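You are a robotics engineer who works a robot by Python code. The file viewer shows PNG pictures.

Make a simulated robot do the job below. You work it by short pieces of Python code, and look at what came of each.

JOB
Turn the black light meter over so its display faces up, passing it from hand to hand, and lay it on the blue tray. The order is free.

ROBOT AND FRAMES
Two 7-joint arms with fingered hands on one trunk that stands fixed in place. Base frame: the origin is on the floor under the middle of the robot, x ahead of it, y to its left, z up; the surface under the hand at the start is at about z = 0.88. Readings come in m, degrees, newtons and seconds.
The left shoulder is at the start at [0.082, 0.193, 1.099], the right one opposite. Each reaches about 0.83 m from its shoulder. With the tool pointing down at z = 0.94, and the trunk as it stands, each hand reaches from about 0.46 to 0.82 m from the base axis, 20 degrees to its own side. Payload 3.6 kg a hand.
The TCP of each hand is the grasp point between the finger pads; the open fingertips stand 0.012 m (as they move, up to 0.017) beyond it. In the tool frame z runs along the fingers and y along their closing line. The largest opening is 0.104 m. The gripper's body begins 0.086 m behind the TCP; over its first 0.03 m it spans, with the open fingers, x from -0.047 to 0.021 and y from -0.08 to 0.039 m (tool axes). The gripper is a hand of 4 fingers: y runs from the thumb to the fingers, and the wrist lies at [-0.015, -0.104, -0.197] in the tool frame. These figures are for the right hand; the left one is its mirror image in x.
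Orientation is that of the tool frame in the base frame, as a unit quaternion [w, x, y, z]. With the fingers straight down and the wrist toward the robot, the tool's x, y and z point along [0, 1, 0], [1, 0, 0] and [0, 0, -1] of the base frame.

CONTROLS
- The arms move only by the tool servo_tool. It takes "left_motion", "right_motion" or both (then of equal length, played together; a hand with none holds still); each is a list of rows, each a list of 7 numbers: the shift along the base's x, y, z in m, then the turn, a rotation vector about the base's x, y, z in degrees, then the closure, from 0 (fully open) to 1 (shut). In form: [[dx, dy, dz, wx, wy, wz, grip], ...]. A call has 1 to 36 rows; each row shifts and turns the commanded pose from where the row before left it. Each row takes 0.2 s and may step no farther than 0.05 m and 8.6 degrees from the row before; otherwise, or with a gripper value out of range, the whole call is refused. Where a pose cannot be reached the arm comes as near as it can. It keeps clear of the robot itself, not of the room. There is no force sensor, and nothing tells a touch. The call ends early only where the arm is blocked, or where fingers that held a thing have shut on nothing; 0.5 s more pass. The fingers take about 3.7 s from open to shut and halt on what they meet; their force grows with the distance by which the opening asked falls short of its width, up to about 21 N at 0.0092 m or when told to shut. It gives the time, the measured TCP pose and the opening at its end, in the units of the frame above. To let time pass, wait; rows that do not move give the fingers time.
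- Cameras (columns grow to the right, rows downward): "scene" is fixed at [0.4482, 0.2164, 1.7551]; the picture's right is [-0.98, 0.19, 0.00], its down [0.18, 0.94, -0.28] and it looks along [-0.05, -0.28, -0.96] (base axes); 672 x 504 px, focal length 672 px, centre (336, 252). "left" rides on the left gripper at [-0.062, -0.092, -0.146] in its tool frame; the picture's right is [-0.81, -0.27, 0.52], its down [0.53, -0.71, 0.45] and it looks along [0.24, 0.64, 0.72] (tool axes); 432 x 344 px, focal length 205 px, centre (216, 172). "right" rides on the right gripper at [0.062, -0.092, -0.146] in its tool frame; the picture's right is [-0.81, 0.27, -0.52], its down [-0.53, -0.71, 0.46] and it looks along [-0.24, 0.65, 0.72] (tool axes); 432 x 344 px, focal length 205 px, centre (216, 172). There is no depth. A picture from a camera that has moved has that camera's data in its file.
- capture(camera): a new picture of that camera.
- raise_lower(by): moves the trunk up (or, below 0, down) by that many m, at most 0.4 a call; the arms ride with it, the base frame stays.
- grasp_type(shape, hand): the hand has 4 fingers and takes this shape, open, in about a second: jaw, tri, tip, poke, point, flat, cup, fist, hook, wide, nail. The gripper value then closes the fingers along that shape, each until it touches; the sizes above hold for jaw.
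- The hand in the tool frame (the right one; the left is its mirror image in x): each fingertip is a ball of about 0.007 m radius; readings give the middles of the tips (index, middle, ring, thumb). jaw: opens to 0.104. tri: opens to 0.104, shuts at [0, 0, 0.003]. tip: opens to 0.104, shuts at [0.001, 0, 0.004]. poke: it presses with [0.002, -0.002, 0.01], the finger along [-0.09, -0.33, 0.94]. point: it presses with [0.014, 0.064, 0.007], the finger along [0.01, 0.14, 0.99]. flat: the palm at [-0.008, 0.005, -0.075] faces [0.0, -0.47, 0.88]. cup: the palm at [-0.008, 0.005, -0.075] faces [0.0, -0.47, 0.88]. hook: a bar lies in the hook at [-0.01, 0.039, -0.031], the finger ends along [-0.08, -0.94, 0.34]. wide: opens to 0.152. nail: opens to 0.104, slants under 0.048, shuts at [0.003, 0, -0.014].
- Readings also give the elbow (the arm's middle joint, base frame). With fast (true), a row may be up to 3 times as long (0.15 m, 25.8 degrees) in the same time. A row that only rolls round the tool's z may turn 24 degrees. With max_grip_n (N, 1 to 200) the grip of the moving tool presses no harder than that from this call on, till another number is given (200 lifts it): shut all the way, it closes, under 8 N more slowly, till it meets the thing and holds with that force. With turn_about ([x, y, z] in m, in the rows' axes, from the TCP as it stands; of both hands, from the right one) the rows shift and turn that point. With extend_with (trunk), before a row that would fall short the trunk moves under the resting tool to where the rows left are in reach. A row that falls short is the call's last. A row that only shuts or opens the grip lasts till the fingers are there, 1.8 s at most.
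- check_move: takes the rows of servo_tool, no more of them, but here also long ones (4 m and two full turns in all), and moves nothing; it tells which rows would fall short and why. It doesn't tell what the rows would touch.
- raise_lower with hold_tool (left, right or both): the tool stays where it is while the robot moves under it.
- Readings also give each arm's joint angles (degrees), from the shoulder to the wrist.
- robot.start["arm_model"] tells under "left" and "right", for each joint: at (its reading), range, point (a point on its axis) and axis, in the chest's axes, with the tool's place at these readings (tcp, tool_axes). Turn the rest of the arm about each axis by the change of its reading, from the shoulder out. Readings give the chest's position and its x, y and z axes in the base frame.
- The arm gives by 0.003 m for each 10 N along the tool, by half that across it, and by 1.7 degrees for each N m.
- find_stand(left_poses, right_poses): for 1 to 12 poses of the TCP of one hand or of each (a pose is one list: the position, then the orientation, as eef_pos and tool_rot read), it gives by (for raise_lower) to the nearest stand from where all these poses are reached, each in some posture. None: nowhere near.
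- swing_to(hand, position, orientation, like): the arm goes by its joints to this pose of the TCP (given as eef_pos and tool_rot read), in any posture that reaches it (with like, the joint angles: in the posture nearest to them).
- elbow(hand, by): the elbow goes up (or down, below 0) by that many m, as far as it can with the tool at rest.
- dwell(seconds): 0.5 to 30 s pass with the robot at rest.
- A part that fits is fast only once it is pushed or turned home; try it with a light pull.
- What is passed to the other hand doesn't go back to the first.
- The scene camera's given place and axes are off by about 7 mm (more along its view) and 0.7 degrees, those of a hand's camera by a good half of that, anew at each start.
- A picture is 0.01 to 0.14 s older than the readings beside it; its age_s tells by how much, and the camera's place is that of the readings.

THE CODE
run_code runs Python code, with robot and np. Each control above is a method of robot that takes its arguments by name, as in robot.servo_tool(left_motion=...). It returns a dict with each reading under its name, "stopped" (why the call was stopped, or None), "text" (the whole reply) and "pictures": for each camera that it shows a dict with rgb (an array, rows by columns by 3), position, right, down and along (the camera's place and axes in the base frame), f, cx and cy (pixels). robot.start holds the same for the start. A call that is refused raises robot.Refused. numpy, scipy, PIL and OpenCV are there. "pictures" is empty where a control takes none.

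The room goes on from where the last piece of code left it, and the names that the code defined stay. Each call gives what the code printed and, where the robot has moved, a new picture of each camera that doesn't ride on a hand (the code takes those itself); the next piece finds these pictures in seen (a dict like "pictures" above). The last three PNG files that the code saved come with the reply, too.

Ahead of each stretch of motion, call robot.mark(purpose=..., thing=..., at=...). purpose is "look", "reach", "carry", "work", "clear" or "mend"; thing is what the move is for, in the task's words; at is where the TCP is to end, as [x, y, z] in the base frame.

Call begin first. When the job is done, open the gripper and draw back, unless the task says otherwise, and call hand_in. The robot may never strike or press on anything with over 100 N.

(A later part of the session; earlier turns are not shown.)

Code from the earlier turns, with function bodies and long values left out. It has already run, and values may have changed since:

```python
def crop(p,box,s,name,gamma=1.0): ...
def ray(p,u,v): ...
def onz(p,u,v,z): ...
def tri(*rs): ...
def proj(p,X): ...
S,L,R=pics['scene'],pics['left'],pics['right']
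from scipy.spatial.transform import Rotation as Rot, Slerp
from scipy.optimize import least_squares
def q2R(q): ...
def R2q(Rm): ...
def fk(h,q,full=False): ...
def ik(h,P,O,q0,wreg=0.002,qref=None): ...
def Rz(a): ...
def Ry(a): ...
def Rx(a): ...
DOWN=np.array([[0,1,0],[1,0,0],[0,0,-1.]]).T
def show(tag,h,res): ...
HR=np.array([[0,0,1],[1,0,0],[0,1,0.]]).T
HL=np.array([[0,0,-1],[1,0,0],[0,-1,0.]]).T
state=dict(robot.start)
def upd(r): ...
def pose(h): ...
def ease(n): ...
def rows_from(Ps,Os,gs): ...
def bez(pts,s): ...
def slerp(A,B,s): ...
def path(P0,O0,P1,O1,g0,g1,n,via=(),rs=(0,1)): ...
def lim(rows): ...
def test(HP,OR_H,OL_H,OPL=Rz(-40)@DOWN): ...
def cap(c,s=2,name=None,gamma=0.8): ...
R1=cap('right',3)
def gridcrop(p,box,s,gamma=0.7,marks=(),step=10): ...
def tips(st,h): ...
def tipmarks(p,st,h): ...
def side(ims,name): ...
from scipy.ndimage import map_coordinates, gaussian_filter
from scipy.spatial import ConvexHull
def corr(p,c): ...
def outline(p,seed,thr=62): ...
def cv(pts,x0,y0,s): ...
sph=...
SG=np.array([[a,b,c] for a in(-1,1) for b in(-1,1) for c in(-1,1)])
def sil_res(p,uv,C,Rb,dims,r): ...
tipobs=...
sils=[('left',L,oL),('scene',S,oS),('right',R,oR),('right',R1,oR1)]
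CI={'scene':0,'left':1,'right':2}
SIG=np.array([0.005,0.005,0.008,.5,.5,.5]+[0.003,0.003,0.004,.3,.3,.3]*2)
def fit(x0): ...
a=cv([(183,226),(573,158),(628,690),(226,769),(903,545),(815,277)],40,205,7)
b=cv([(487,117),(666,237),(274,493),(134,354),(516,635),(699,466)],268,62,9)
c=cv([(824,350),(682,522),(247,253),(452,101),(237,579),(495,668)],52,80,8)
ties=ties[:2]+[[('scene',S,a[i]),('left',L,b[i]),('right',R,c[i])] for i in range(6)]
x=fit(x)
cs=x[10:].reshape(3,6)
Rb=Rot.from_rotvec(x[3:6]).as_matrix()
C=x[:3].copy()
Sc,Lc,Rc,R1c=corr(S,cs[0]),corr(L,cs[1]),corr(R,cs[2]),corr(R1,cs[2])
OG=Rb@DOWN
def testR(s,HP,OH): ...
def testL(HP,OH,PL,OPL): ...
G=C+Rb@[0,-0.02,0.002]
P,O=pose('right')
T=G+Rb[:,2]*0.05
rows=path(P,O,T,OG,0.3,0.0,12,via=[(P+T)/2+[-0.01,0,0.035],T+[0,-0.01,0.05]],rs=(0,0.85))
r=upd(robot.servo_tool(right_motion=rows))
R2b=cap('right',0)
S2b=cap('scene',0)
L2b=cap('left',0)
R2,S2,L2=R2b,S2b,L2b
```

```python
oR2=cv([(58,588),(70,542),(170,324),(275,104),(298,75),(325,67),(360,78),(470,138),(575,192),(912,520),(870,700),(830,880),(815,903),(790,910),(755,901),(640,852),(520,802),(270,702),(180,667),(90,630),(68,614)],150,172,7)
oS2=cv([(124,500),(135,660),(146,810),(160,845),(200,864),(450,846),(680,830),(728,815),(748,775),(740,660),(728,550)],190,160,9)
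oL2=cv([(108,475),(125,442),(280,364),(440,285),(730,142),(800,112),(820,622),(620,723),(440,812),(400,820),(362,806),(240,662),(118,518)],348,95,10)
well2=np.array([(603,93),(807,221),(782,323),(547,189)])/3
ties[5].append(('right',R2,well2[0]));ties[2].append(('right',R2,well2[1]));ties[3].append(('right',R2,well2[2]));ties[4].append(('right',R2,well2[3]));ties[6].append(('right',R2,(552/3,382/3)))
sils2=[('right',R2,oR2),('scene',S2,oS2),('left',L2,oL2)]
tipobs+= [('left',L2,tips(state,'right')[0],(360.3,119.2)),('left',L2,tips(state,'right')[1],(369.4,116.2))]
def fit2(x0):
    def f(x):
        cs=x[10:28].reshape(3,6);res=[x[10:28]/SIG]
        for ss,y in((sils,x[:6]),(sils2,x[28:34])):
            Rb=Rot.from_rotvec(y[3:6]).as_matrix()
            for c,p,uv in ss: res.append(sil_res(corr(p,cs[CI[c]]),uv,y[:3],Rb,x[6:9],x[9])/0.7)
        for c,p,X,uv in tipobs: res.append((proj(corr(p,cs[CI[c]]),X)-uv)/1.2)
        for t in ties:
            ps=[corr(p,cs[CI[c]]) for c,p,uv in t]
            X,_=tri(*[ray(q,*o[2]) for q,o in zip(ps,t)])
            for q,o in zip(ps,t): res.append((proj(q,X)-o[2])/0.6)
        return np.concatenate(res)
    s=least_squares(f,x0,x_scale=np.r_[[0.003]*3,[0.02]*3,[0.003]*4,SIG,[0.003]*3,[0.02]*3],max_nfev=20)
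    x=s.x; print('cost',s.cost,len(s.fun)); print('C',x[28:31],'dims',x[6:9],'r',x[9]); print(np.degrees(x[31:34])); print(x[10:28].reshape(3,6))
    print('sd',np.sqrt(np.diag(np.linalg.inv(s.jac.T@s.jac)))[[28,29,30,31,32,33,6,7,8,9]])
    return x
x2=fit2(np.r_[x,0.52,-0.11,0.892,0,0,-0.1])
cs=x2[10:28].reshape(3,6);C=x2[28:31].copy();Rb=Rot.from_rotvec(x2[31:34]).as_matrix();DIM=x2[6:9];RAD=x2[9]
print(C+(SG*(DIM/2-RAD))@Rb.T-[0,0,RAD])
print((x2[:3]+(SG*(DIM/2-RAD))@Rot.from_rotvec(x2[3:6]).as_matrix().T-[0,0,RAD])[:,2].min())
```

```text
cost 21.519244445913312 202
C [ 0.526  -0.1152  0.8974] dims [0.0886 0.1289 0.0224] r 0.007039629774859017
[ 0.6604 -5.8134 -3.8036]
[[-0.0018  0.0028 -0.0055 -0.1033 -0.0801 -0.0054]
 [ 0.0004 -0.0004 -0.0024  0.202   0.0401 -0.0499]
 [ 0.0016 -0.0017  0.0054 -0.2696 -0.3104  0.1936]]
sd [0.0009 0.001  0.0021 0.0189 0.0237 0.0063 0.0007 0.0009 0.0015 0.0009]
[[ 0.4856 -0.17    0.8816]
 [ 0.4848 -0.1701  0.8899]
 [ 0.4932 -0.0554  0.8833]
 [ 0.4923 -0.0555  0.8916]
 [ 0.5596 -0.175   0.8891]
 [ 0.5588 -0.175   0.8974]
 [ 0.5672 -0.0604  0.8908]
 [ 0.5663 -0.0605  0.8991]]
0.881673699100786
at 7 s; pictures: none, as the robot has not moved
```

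```python
S2c,L2c,R2c=corr(S2,cs[0]),corr(L2,cs[1]),corr(R2,cs[2])
X,e=tri(ray(S2c,261.5,261),ray(L2c,1110/3,520/3),ray(R2c,440/3,688/3));print('tray corner',X,e)
zt=0.899
for n,p,pts in [('S',S2c,[(258.5,272),(281,374),(275,257),(368,235.5),(381.5,247),(407,337)]),('L',L2c,np.array([(810,690),(1075,530),(1145,535),(1290,650),(795,740),(915,960),(960,973),(1290,820)])/3),('R',R2c,np.array([(5,549),(400,665),(446,720),(340,1025)])/3)]:
    print(n);print(np.array([onz(p,u,v,zt)[:2] for u,v in pts]))
OG=Rz(-3.8)@Ry(-4.5)@DOWN
for s in [0.02,-0.02]:
  for roll in [0,25]:
    HC=np.array([0.51,-0.02,1.10]); up=Ry(roll)@[0,0,1.]
    print(s,roll,testR(s,HC+s*up,Ry(roll)@HR))
    for yy in [0.07,0.10,0.13]:
      for yaw in [2,-10]:
        print('   ',yy,yaw,testL(HC-s*up,Ry(roll)@HL,np.array([0.42,yy,0.897]),Rz(yaw)@DOWN)[:125])
```

```text
tray corner [ 0.5049 -0.0291  0.9057] [0.0029, 0.0023, 0.0021]
S
[[ 0.5106 -0.0197]
 [ 0.5034  0.1177]
 [ 0.4857 -0.0359]
 [ 0.358  -0.0421]
 [ 0.3435 -0.0228]
 [ 0.3362  0.1017]]
L
[[ 0.4999  0.187 ]
 [ 0.5112 -0.0105]
 [ 0.4883 -0.0364]
 [ 0.4039 -0.0428]
 [ 0.4745  0.2115]
 [ 0.3441  0.2011]
 [ 0.3327  0.1824]
 [ 0.3421  0.0123]]
R
[[ 0.5039  0.0963]
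 [ 0.5105 -0.014 ]
 [ 0.4993 -0.0345]
 [ 0.4205 -0.0399]]
0.02 0 every row is in reach
    0.07 2 every row is in reach
    0.07 -10 every row is in reach
    0.1 2 every row is in reach
    0.1 -10 every row is in reach
    0.13 2 left hand would fall short: row 4 (row 4: joint 4 at its end (1 is at the shoulder); short by 0.035 m and 0.0 degrees; the la
    0.13 -10 every row is in reach
0.02 25 every row is in reach
    0.07 2 every row is in reach
    0.07 -10 every row is in reach
    0.1 2 every row is in reach
    0.1 -10 every row is in reach
    0.13 2 left hand would fall short: row 4 (row 4: joint 4 at its end (1 is at the shoulder); short by 0.035 m and 0.0 degrees; the la
    0.13 -10 every row is in reach
-0.02 0 every row is in reach
    0.07 2 every row is in reach
    0.07 -10 every row is in reach
    0.1 2 every row is in reach
    0.1 -10 every row is in reach
    0.13 2 left hand would fall short: row 4 (row 4: joint 4 at its end (1 is at the shoulder); short by 0.035 m and 0.0 degrees; the la
    0.13 -10 every row is in reach
-0.02 25 every row is in reach
    0.07 2 every row is in reach
    0.07 -10 every row is in reach
    0.1 2 every row is in reach
    0.1 -10 every row is in reach
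    0.13 2 left hand would fall short: row 4 (row 4: joint 4 at its end (1 is at the shoulder); short by 0.035 m and 0.0 degrees; the la
    0.13 -10 every row is in reach
at 7 s; pictures: scene
```

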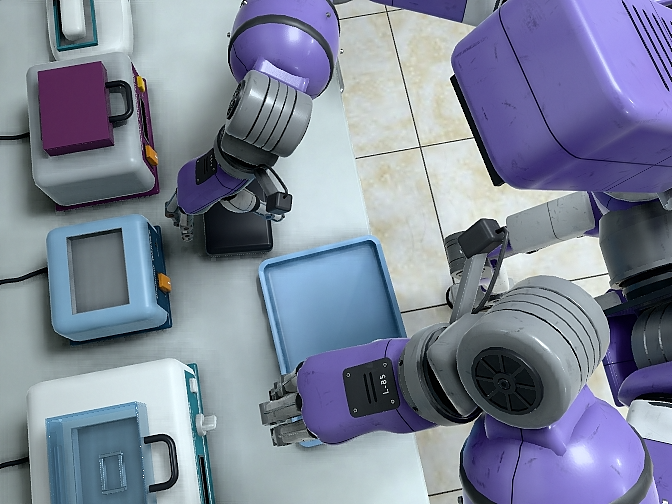

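```python
G=C+Rb@[0,0.02,0.0025]
robot.mark(purpose="reach",thing="black light meter",at=[round(float(v),3) for v in G])
P,O=pose('right'); n=-OG[:,2]
rows=path(P,O,G,OG,0,0,8,via=[G+0.04*n],rs=(0,0.65))
print(lim(rows))
r=upd(robot.servo_tool(right_motion=rows)); print(r['stopped'],G,pose('right'),state['right_opening'],tips(state,'right'),state['right_joint angles'])
def boxmarks(p,C,Rb):
    V=C+(SG*(DIM/2-RAD))@Rb.T
    pts=np.array([proj(p,v+RAD*s) for v in V for s in sph]); H=pts[ConvexHull(pts).vertices]
    out=[]
    for a,b in zip(H,np.roll(H,-1,0)):
        k=max(1,int(np.linalg.norm(b-a)/5))
        out+=[tuple(a+(b-a)*i/k) for i in range(k)]
    return out
def look3(C,Rb,hands=('right',),w=(70,90,90)):
    out=[]
    for i,c in enumerate(['scene','left','right']):
        p=cap(c,0); q=corr(p,cs[i]); u,v=proj(q,C).astype(int)
        m=boxmarks(q,C,Rb)
        for h in hands: m+=[(*t,'yellow') for t in tipmarks(q,state,h)]
        gridcrop(q,(u-w[i],v-w[i],u+w[i],v+w[i]),500//w[i],0.6,m).save('abc'[i]+'.png'); print(c,'crop',u-w[i],v-w[i],500//w[i])
        out.append(p)
    return out
S3,L3,R3=look3(C,Rb,w=(70,60,100))
```

```text
(8, np.float64(0.011763093533065717), np.float64(4.505750554892025))
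None [ 0.527  -0.0953  0.9002] (array([ 0.5268, -0.0959,  0.8997]), array([[ 0.0651,  0.9947,  0.079 ],
       [ 0.9979, -0.0649, -0.0054],
       [-0.0002,  0.0792, -0.9969]])) 0.1016 [[ 0.5865 -0.0903  0.901 ]
 [ 0.5853 -0.1076  0.9002]
 [ 0.5136 -0.1197  0.9541]
 [ 0.4686 -0.0918  0.893 ]] [108.9, 41.5, -76.6, 123.4, -137.6, 92.9, -100.5]
scene crop 166 137 7
left crop 348 81 8
right crop 132 124 5
at 9 s; pictures: scene, a.png, b.png, c.png
```

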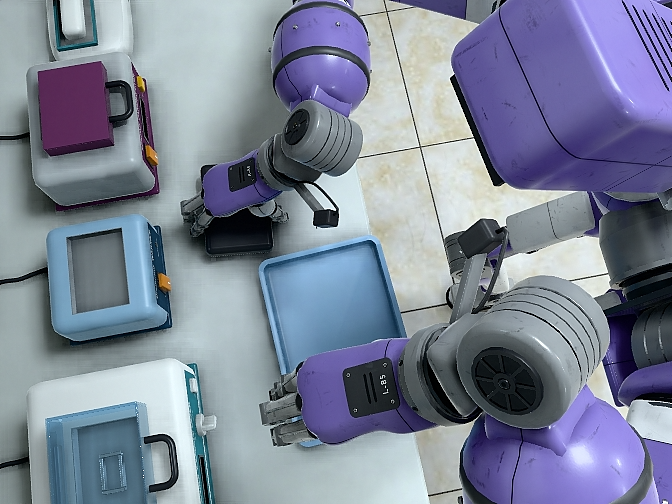

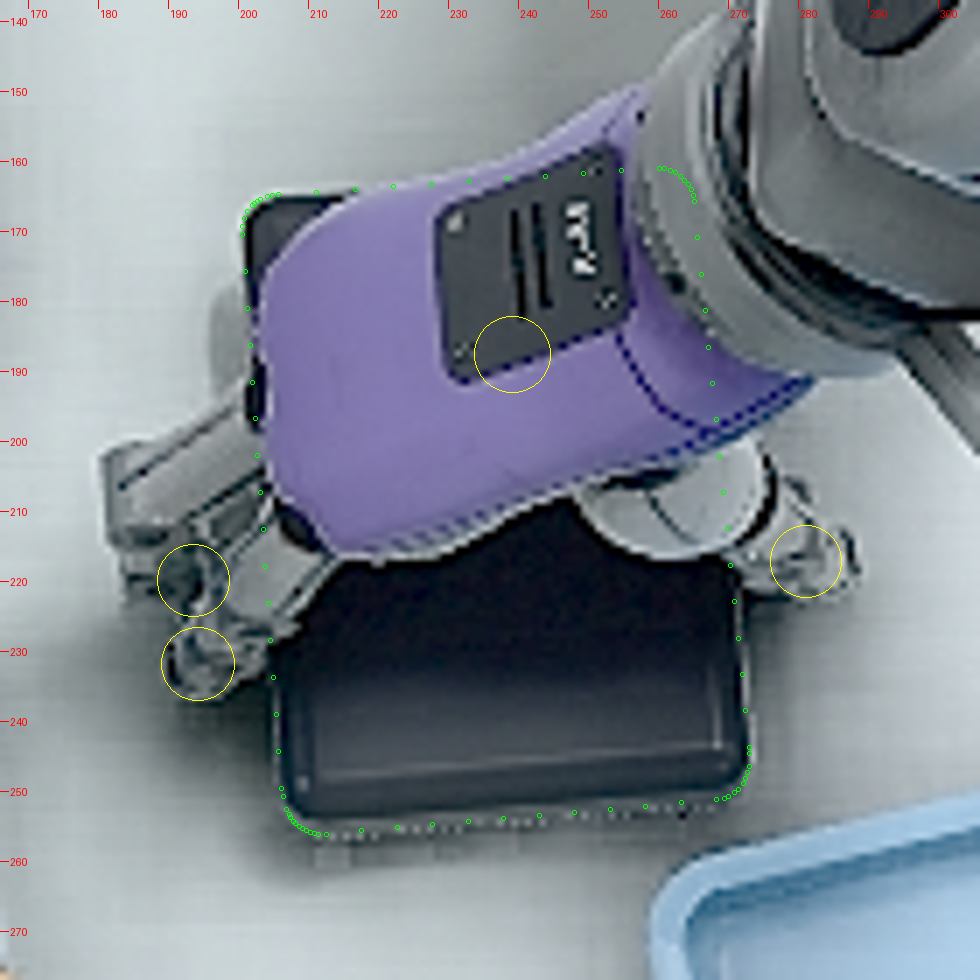

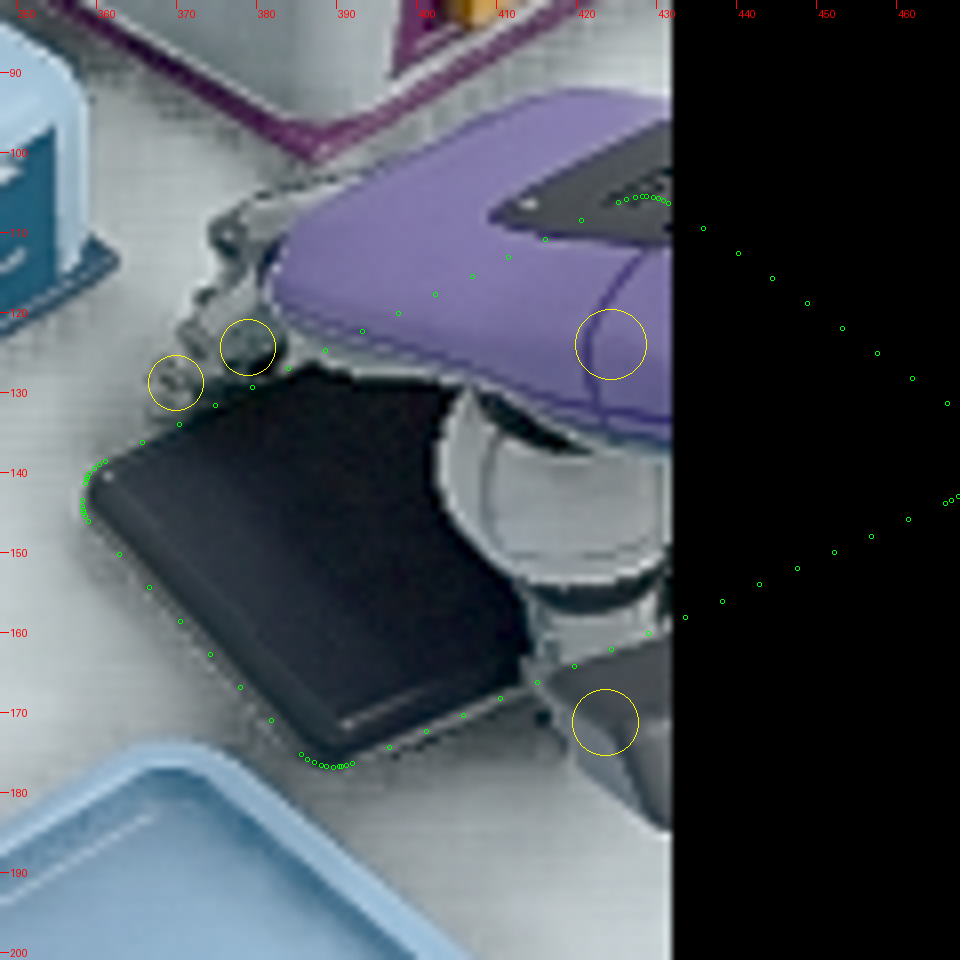

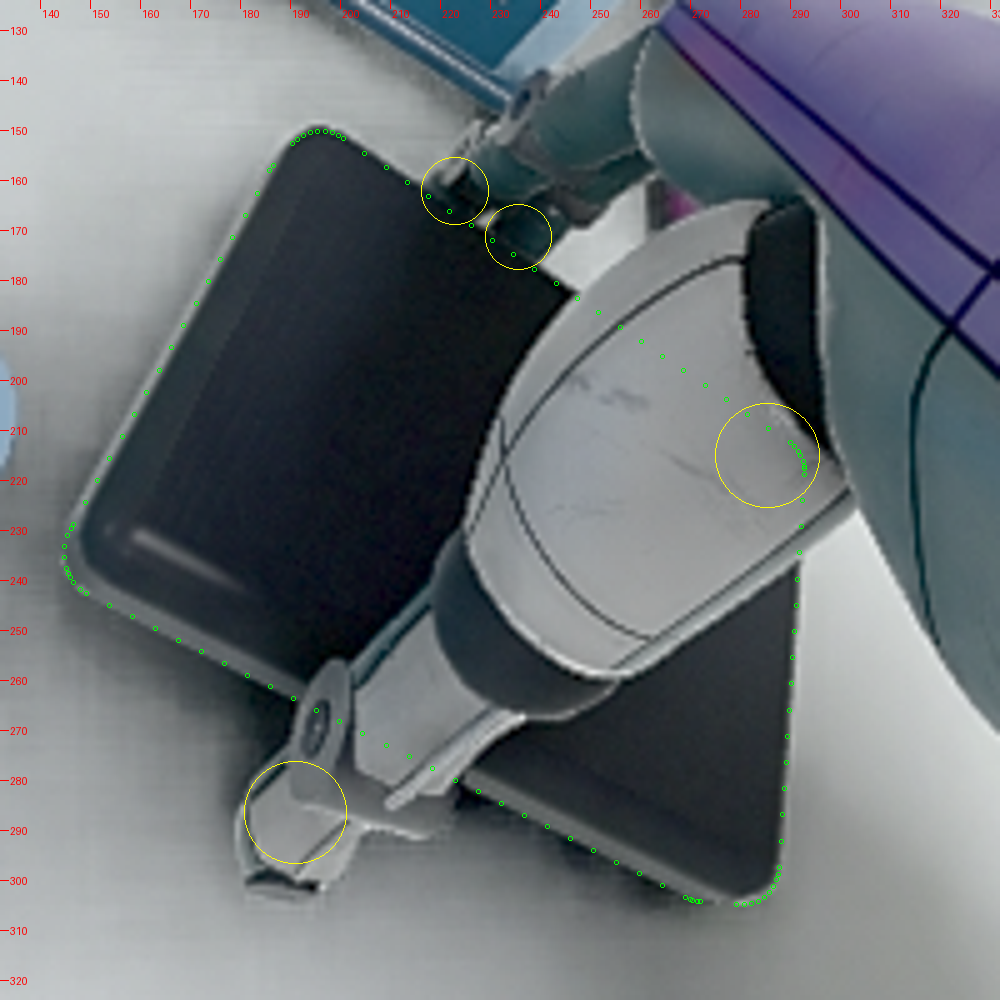

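```python
r=upd(robot.servo_tool(right_motion=[[0,0,0,0,0,0,1.0]])); print(r['text'])
S4,L4,R4=look3(C,Rb,w=(70,60,100))
```

```text
time_s: 10.1
left_eef_pos: [0.4337, 0.1737, 1.1754]
left_tool_rot: [0.0, 0.707, 0.707, -0.001]
left_opening: 0.1035
left_shape: jaw
left_fingertips: [[-0.0054, 0.0581, 0.0029], [0.0107, 0.0598, 0.0039], [0.0284, 0.0597, 0.0004], [-0.0005, -0.0591, 0.0019]]
left_joint angles: [143.4, 48.9, -55.8, 115.6, -90.5, 114.1, -116.6]
left_elbow: [0.2836, 0.4126, 1.1903]
right_eef_pos: [0.5253, -0.0951, 0.9012]
right_tool_rot: [0.029, 0.729, 0.683, 0.029]
right_opening: 0.0933
right_shape: tri
right_fingertips: [[0.0093, 0.0533, 0.0046], [-0.0085, 0.0473, 0.0038], [-0.0254, -0.0065, -0.0605], [-0.0003, -0.0541, 0.0034]]
right_joint angles: [109.1, 41.5, -76.5, 123.5, -137.6, 92.9, -100.5]
right_elbow: [0.3311, -0.3789, 1.0475]
right joints allow a turn about the tool's z of: [290.0, -50.0]
trunk travel left (down, up): [-0.33, 0.206]
chest position: [0.0659, -0.0014, 1.1099]
chest axes: [[0.8418, -0.0001, -0.5399], [0.0, 1.0, -0.0001], [0.5399, 0.0001, 0.8418]]
scene crop 166 137 7
left crop 348 81 8
right crop 131 125 5
at 10 s; pictures: scene, a.png, b.png, c.png
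```

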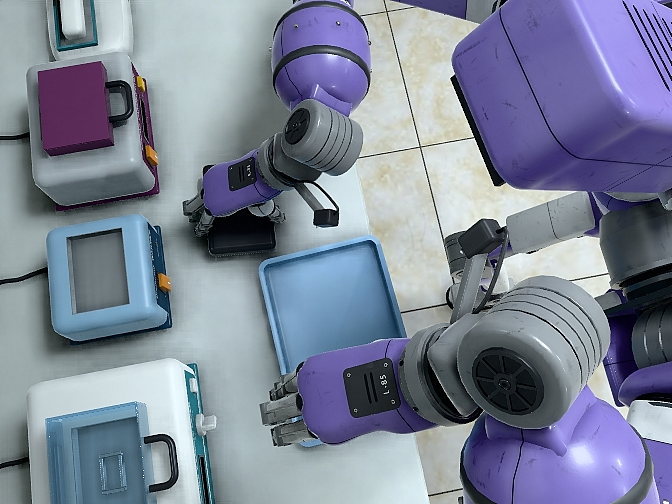

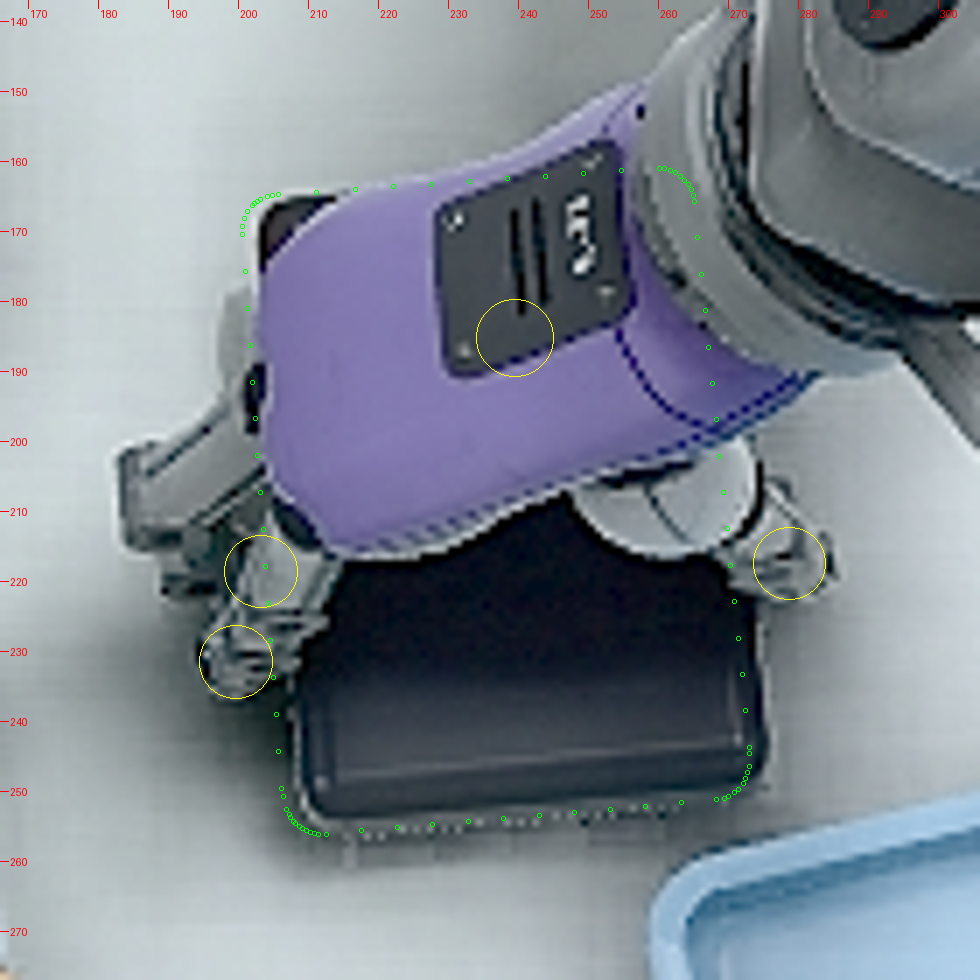

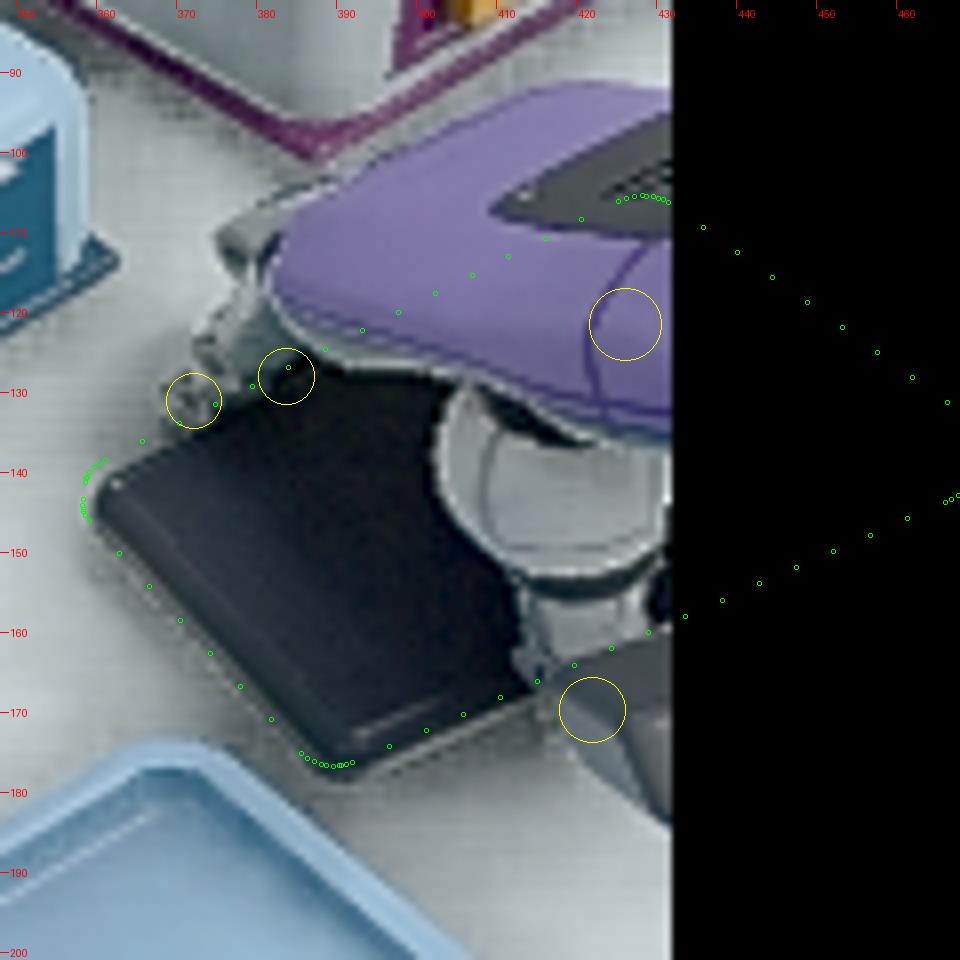

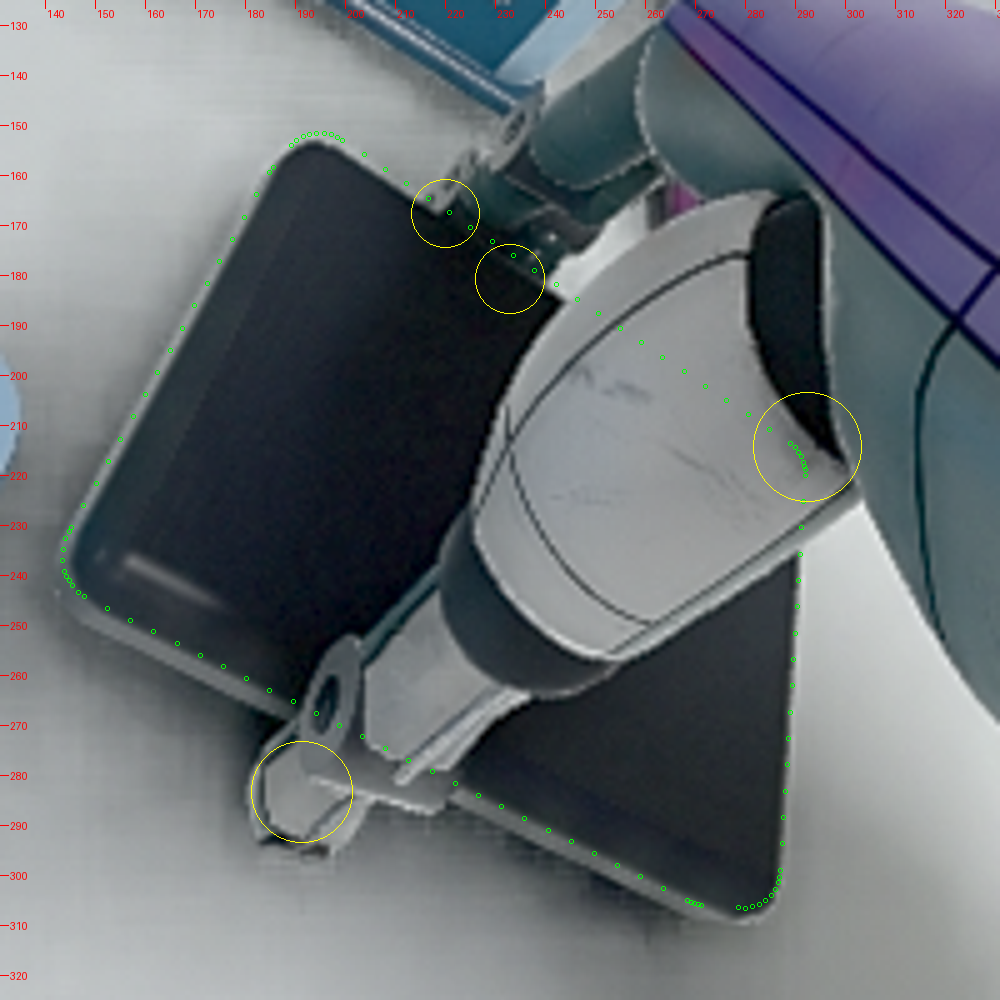

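```python
HC=np.array([0.51,-0.03,1.10])
robot.mark(purpose="carry",thing="black light meter",at=[0.51,-0.03,1.12])
P,O=pose('right'); C=C+[-0.0035,0,0]
Ct=O.T@(C-P); Rt=O.T@Rb
rows=[[0,0,dz,0,0,0,1.0] for dz in (0.004,0.008,0.012,0.013,0.011)]
r=upd(robot.servo_tool(right_motion=rows)); print(r['stopped'],pose('right'),state['right_opening'],state['right_fingertips'])
P,O=pose('right'); C=P+O@Ct; Rb=O@Rt
S5,L5,R5=look3(C,Rb,w=(70,60,100))
```

```text
None (array([ 0.5271, -0.0951,  0.9484]), array([[ 0.0679,  0.9944,  0.0805],
       [ 0.9977, -0.0677, -0.0041],
       [ 0.0013,  0.0806, -0.9967]])) 0.0932 [[0.0079, 0.0533, 0.0046], [-0.0087, 0.0466, 0.0044], [-0.0251, -0.0057, -0.0649], [-0.0013, -0.0551, 0.0032]]
scene crop 162 124 7
left crop 354 65 8
right crop 130 127 5
at 12 s; pictures: scene, a.png, b.png, c.png
```

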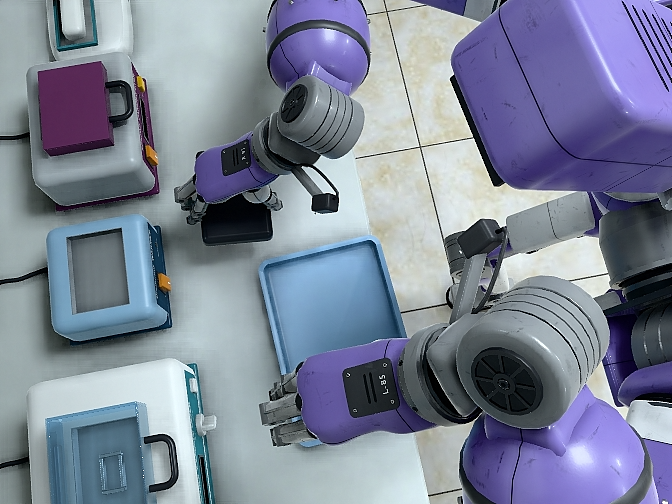

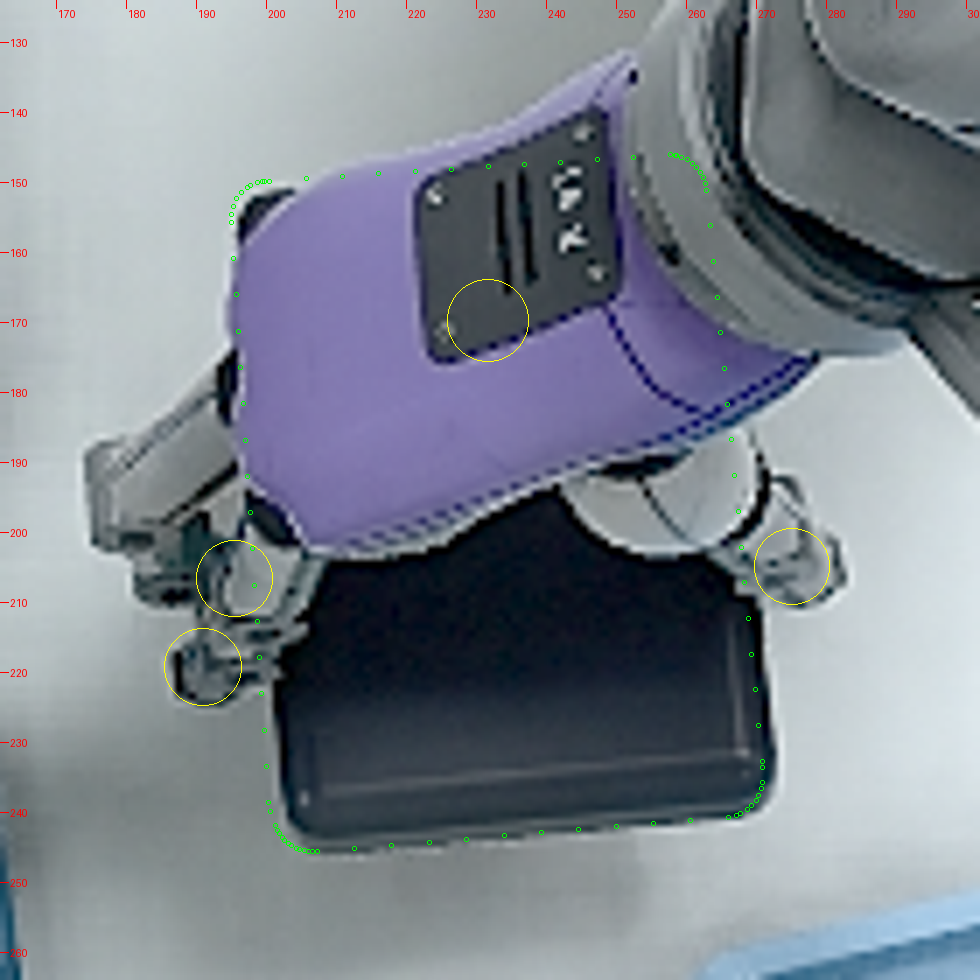

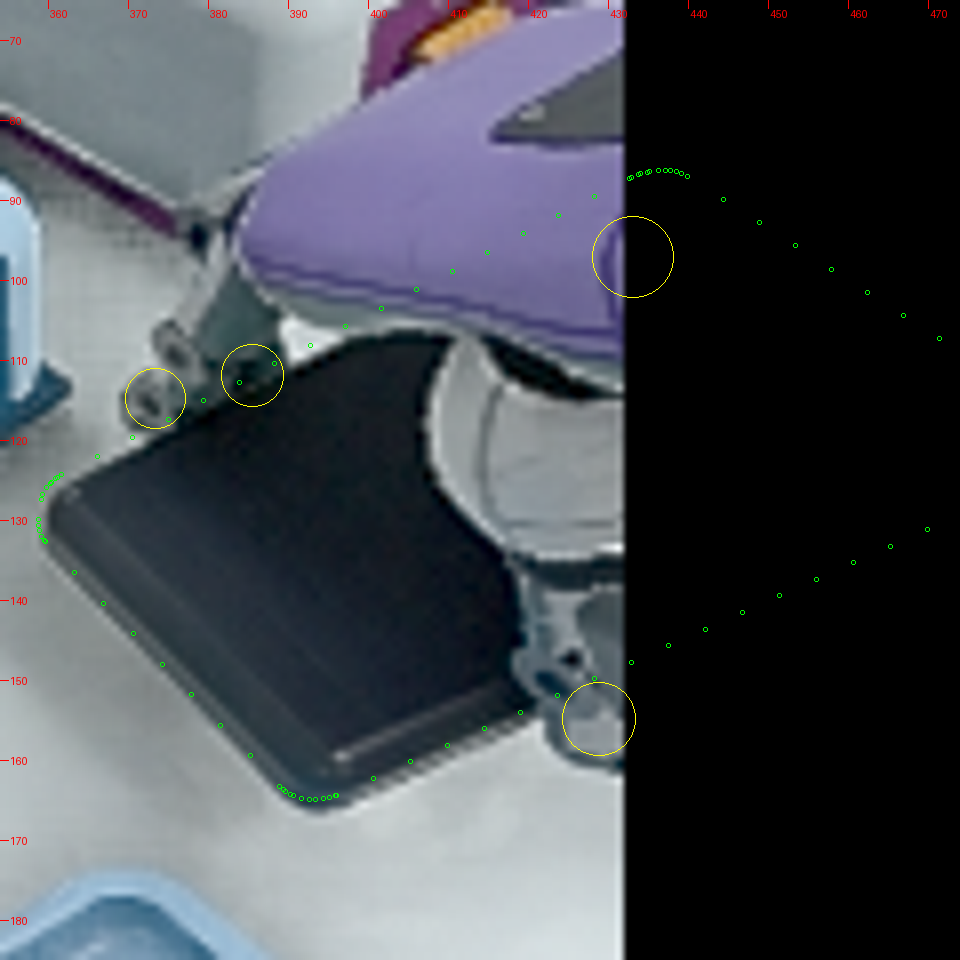

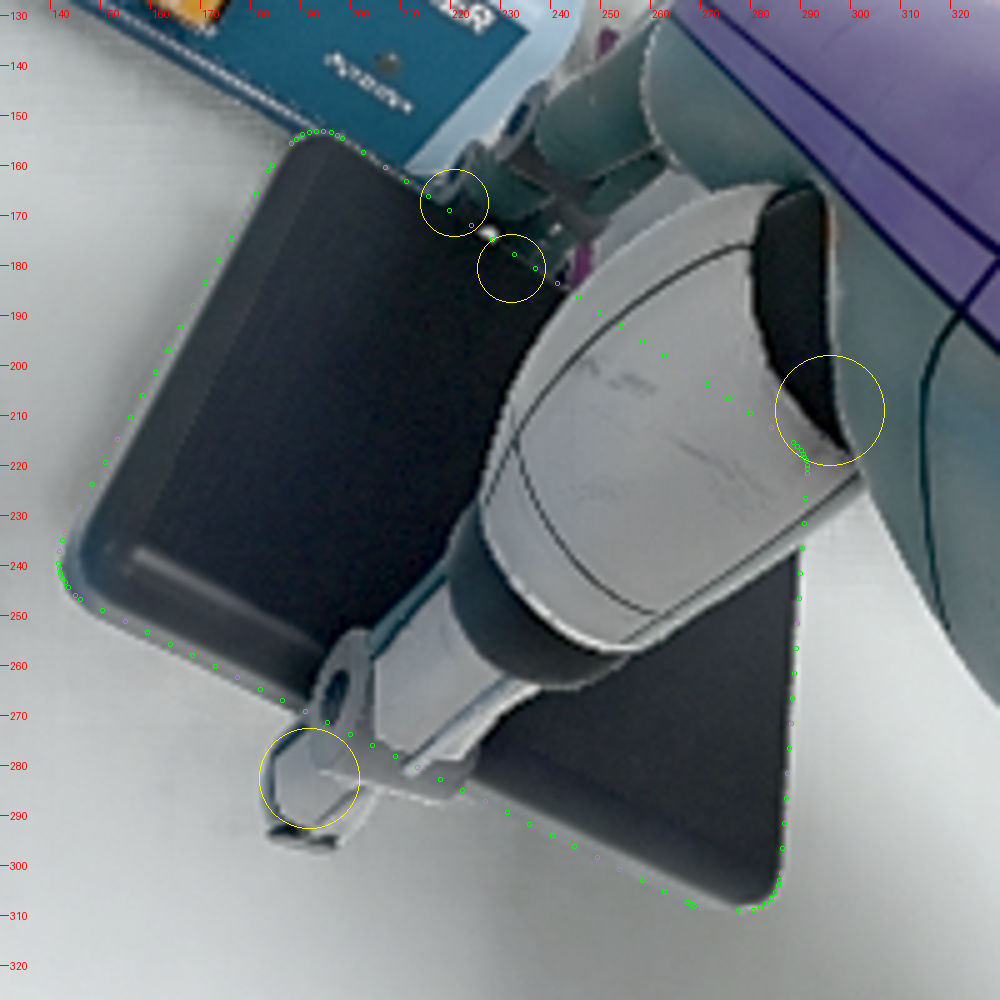

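```python
CP=np.array(state['chest position']); CA=np.array(state['chest axes']).T
def sim(h,rows):
    q=np.array(state[h+'_joint angles']);P,O=pose(h);mm=999;lowel=9
    for rw in rows:
        P=P+rw[:3];O=Rot.from_rotvec(np.radians(rw[3:6])).as_matrix()@O
        res=ik(h,P,O,q,wreg=0.05);q=res[0];mm=min(mm,res[3])
    show('%s minmargin %.0f'%(h,mm),h,res)
print(Ct,np.degrees(Rot.from_matrix(DOWN@Rt).as_rotvec()))
def plan(roll,HC,n=20):
    up=Ry(roll)@[0,0,1.]
    P,O=pose('right'); T=HC+0.02*up
    rr=path(P,O,T,Ry(roll)@HR,1,1,n,via=[P+[0,0,0.12]],rs=(0.05,1))
    P,O=pose('left'); TL=HC-0.02*up+[0,0.055,0]
    rl=path(P,O,TL,Ry(roll)@HL,0,0,n,via=[TL+[0,0.09,0.01]],rs=(0,0.95))
    return rr,rl,T,TL
for roll in [10,25,40]:
    rr,rl,T,TL=plan(roll,np.array([0.51,-0.02,1.10]))
    print(roll,lim(rr),lim(rl)); sim('right',rr); sim('left',rl)
    print(robot.check_move(left_motion=rl,right_motion=rr)['text'][:200])
```

```text
[-0.0203 -0.0018  0.0036] [ 0.6922 -1.0886 -0.102 ]
10 (20, np.float64(0.014970483983014485), np.float64(7.47070636509837)) (20, np.float64(0.014729565049479563), np.float64(7.438688515128763))
right minmargin 18 [  89.   55.  -45.  126. -113.   31.  -67.] err 0.0000 0.0 margin 18 elbow [ 0.26 -0.44  1.01] wrist [ 0.41 -0.22  1.12]
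left minmargin 3 [  91.   63.  -57.  127. -115.   19.  -66.] err 0.0000 0.0 margin 17 elbow [0.23 0.46 1.03] wrist [0.4  0.23 1.08]
every row is in reach
left fingertips at the last pose, as now bent (base frame): [[0.564, 0.033, 1.077], [0.562, 0.032, 1.06], [0.56, 0.036, 1.044], [0.448, 0.034, 1.092]]
right fingertips at the las
25 (20, np.float64(0.014870021983591013), np.float64(7.662659466854059)) (20, np.float64(0.014432098041649698), np.float64(7.623348858515422))
right minmargin 18 [  95.   54.  -46.  123. -102.   41.  -61.] err 0.0000 0.0 margin 21 elbow [ 0.27 -0.43  1.02] wrist [ 0.42 -0.22  1.15]
left minmargin 3 [ 102.   65.  -63.  127. -102.   27.  -60.] err 0.0000 0.0 margin 17 elbow [0.23 0.46 1.06] wrist [0.4  0.23 1.11]
every row is in reach
left fingertips at the last pose, as now bent (base frame): [[0.556, 0.033, 1.064], [0.55, 0.032, 1.048], [0.543, 0.036, 1.033], [0.448, 0.034, 1.108]]
right fingertips at the la
40 (20, np.float64(0.014706721045621674), np.float64(8.000111843144397)) (20, np.float64(0.014100323524919526), np.float64(7.955058564641898))
right minmargin 18 [100.  52. -47. 118. -93.  51. -55.] err 0.0000 0.0 margin 26 elbow [ 0.28 -0.43  1.04] wrist [ 0.43 -0.22  1.17]
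left minmargin 3 [109.  64. -65. 125. -88.  36. -56.] err 0.0000 0.0 margin 19 elbow [0.24 0.46 1.07] wrist [0.41 0.23 1.14]
every row is in reach
left fingertips at the last pose, as now bent (base frame): [[0.545, 0.033, 1.053], [0.535, 0.032, 1.039], [0.524, 0.036, 1.026], [0.451, 0.034, 1.124]]
right fingertips at the l
at 12 s; pictures: scene
```

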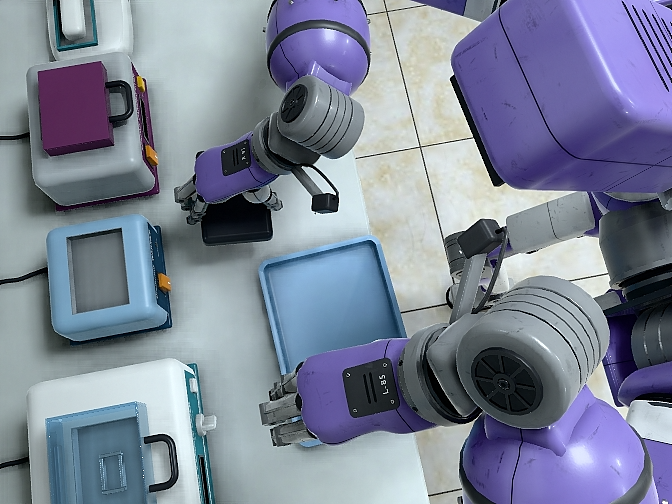

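```python
HC=np.array([0.51,-0.02,1.10])
rr,rl,T,TL=plan(25,HC)
robot.mark(purpose="carry",thing="black light meter",at=[round(float(v),3) for v in T])
r=upd(robot.grasp_type(shape='tri',hand='left'))
rr,rl,T,TL=plan(25,HC)
r=upd(robot.servo_tool(left_motion=rl,right_motion=rr)); print(r['text'],T,TL)
P,O=pose('right'); C=P+O@Ct; Rb=O@Rt
S6,L6,R6=look3(C,Rb,hands=('left','right'),w=(100,80,100))
```

```text
time_s: 17.0
left_eef_pos: [0.501, 0.0358, 1.0829]
left_tool_rot: [-0.381, -0.38, -0.596, 0.596]
left_opening: 0.1018
left_shape: tri
left_fingertips: [[-0.0076, 0.0585, 0.0031], [0.0088, 0.0593, 0.0042], [0.0247, -0.0071, -0.0556], [0.0001, -0.06, 0.0019]]
left_joint angles: [92.2, 61.8, -50.9, 127.0, -101.9, 32.3, -62.5]
left_elbow: [0.2363, 0.4563, 1.026]
right_eef_pos: [0.5189, -0.0202, 1.117]
right_tool_rot: [0.597, -0.595, -0.379, -0.381]
right_opening: 0.0929
right_shape: tri
right_fingertips: [[0.0089, 0.0526, 0.0046], [-0.0087, 0.0466, 0.0044], [-0.0244, -0.0035, -0.0649], [-0.0013, -0.0551, 0.0032]]
right_joint angles: [89.5, 50.3, -38.7, 122.6, -103.2, 45.8, -62.9]
right_elbow: [0.274, -0.4203, 1.0008]
left joints allow a turn about the tool's z of: [180.0, -360.0]
right joints allow a turn about the tool's z of: [360.0, -190.0]
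trunk travel left (down, up): [-0.33, 0.206]
chest position: [0.0636, -0.0001, 1.1082]
chest axes: [[0.8409, 0.0, -0.5411], [0.0, 1.0, 0.0], [0.5411, 0.0, 0.8409]] [ 0.5185 -0.02    1.1181] [0.5015 0.035  1.0819]
scene crop 139 125 5
left crop 174 139 6
right crop 131 126 5
at 17 s; pictures: scene, a.png, b.png, c.png
```

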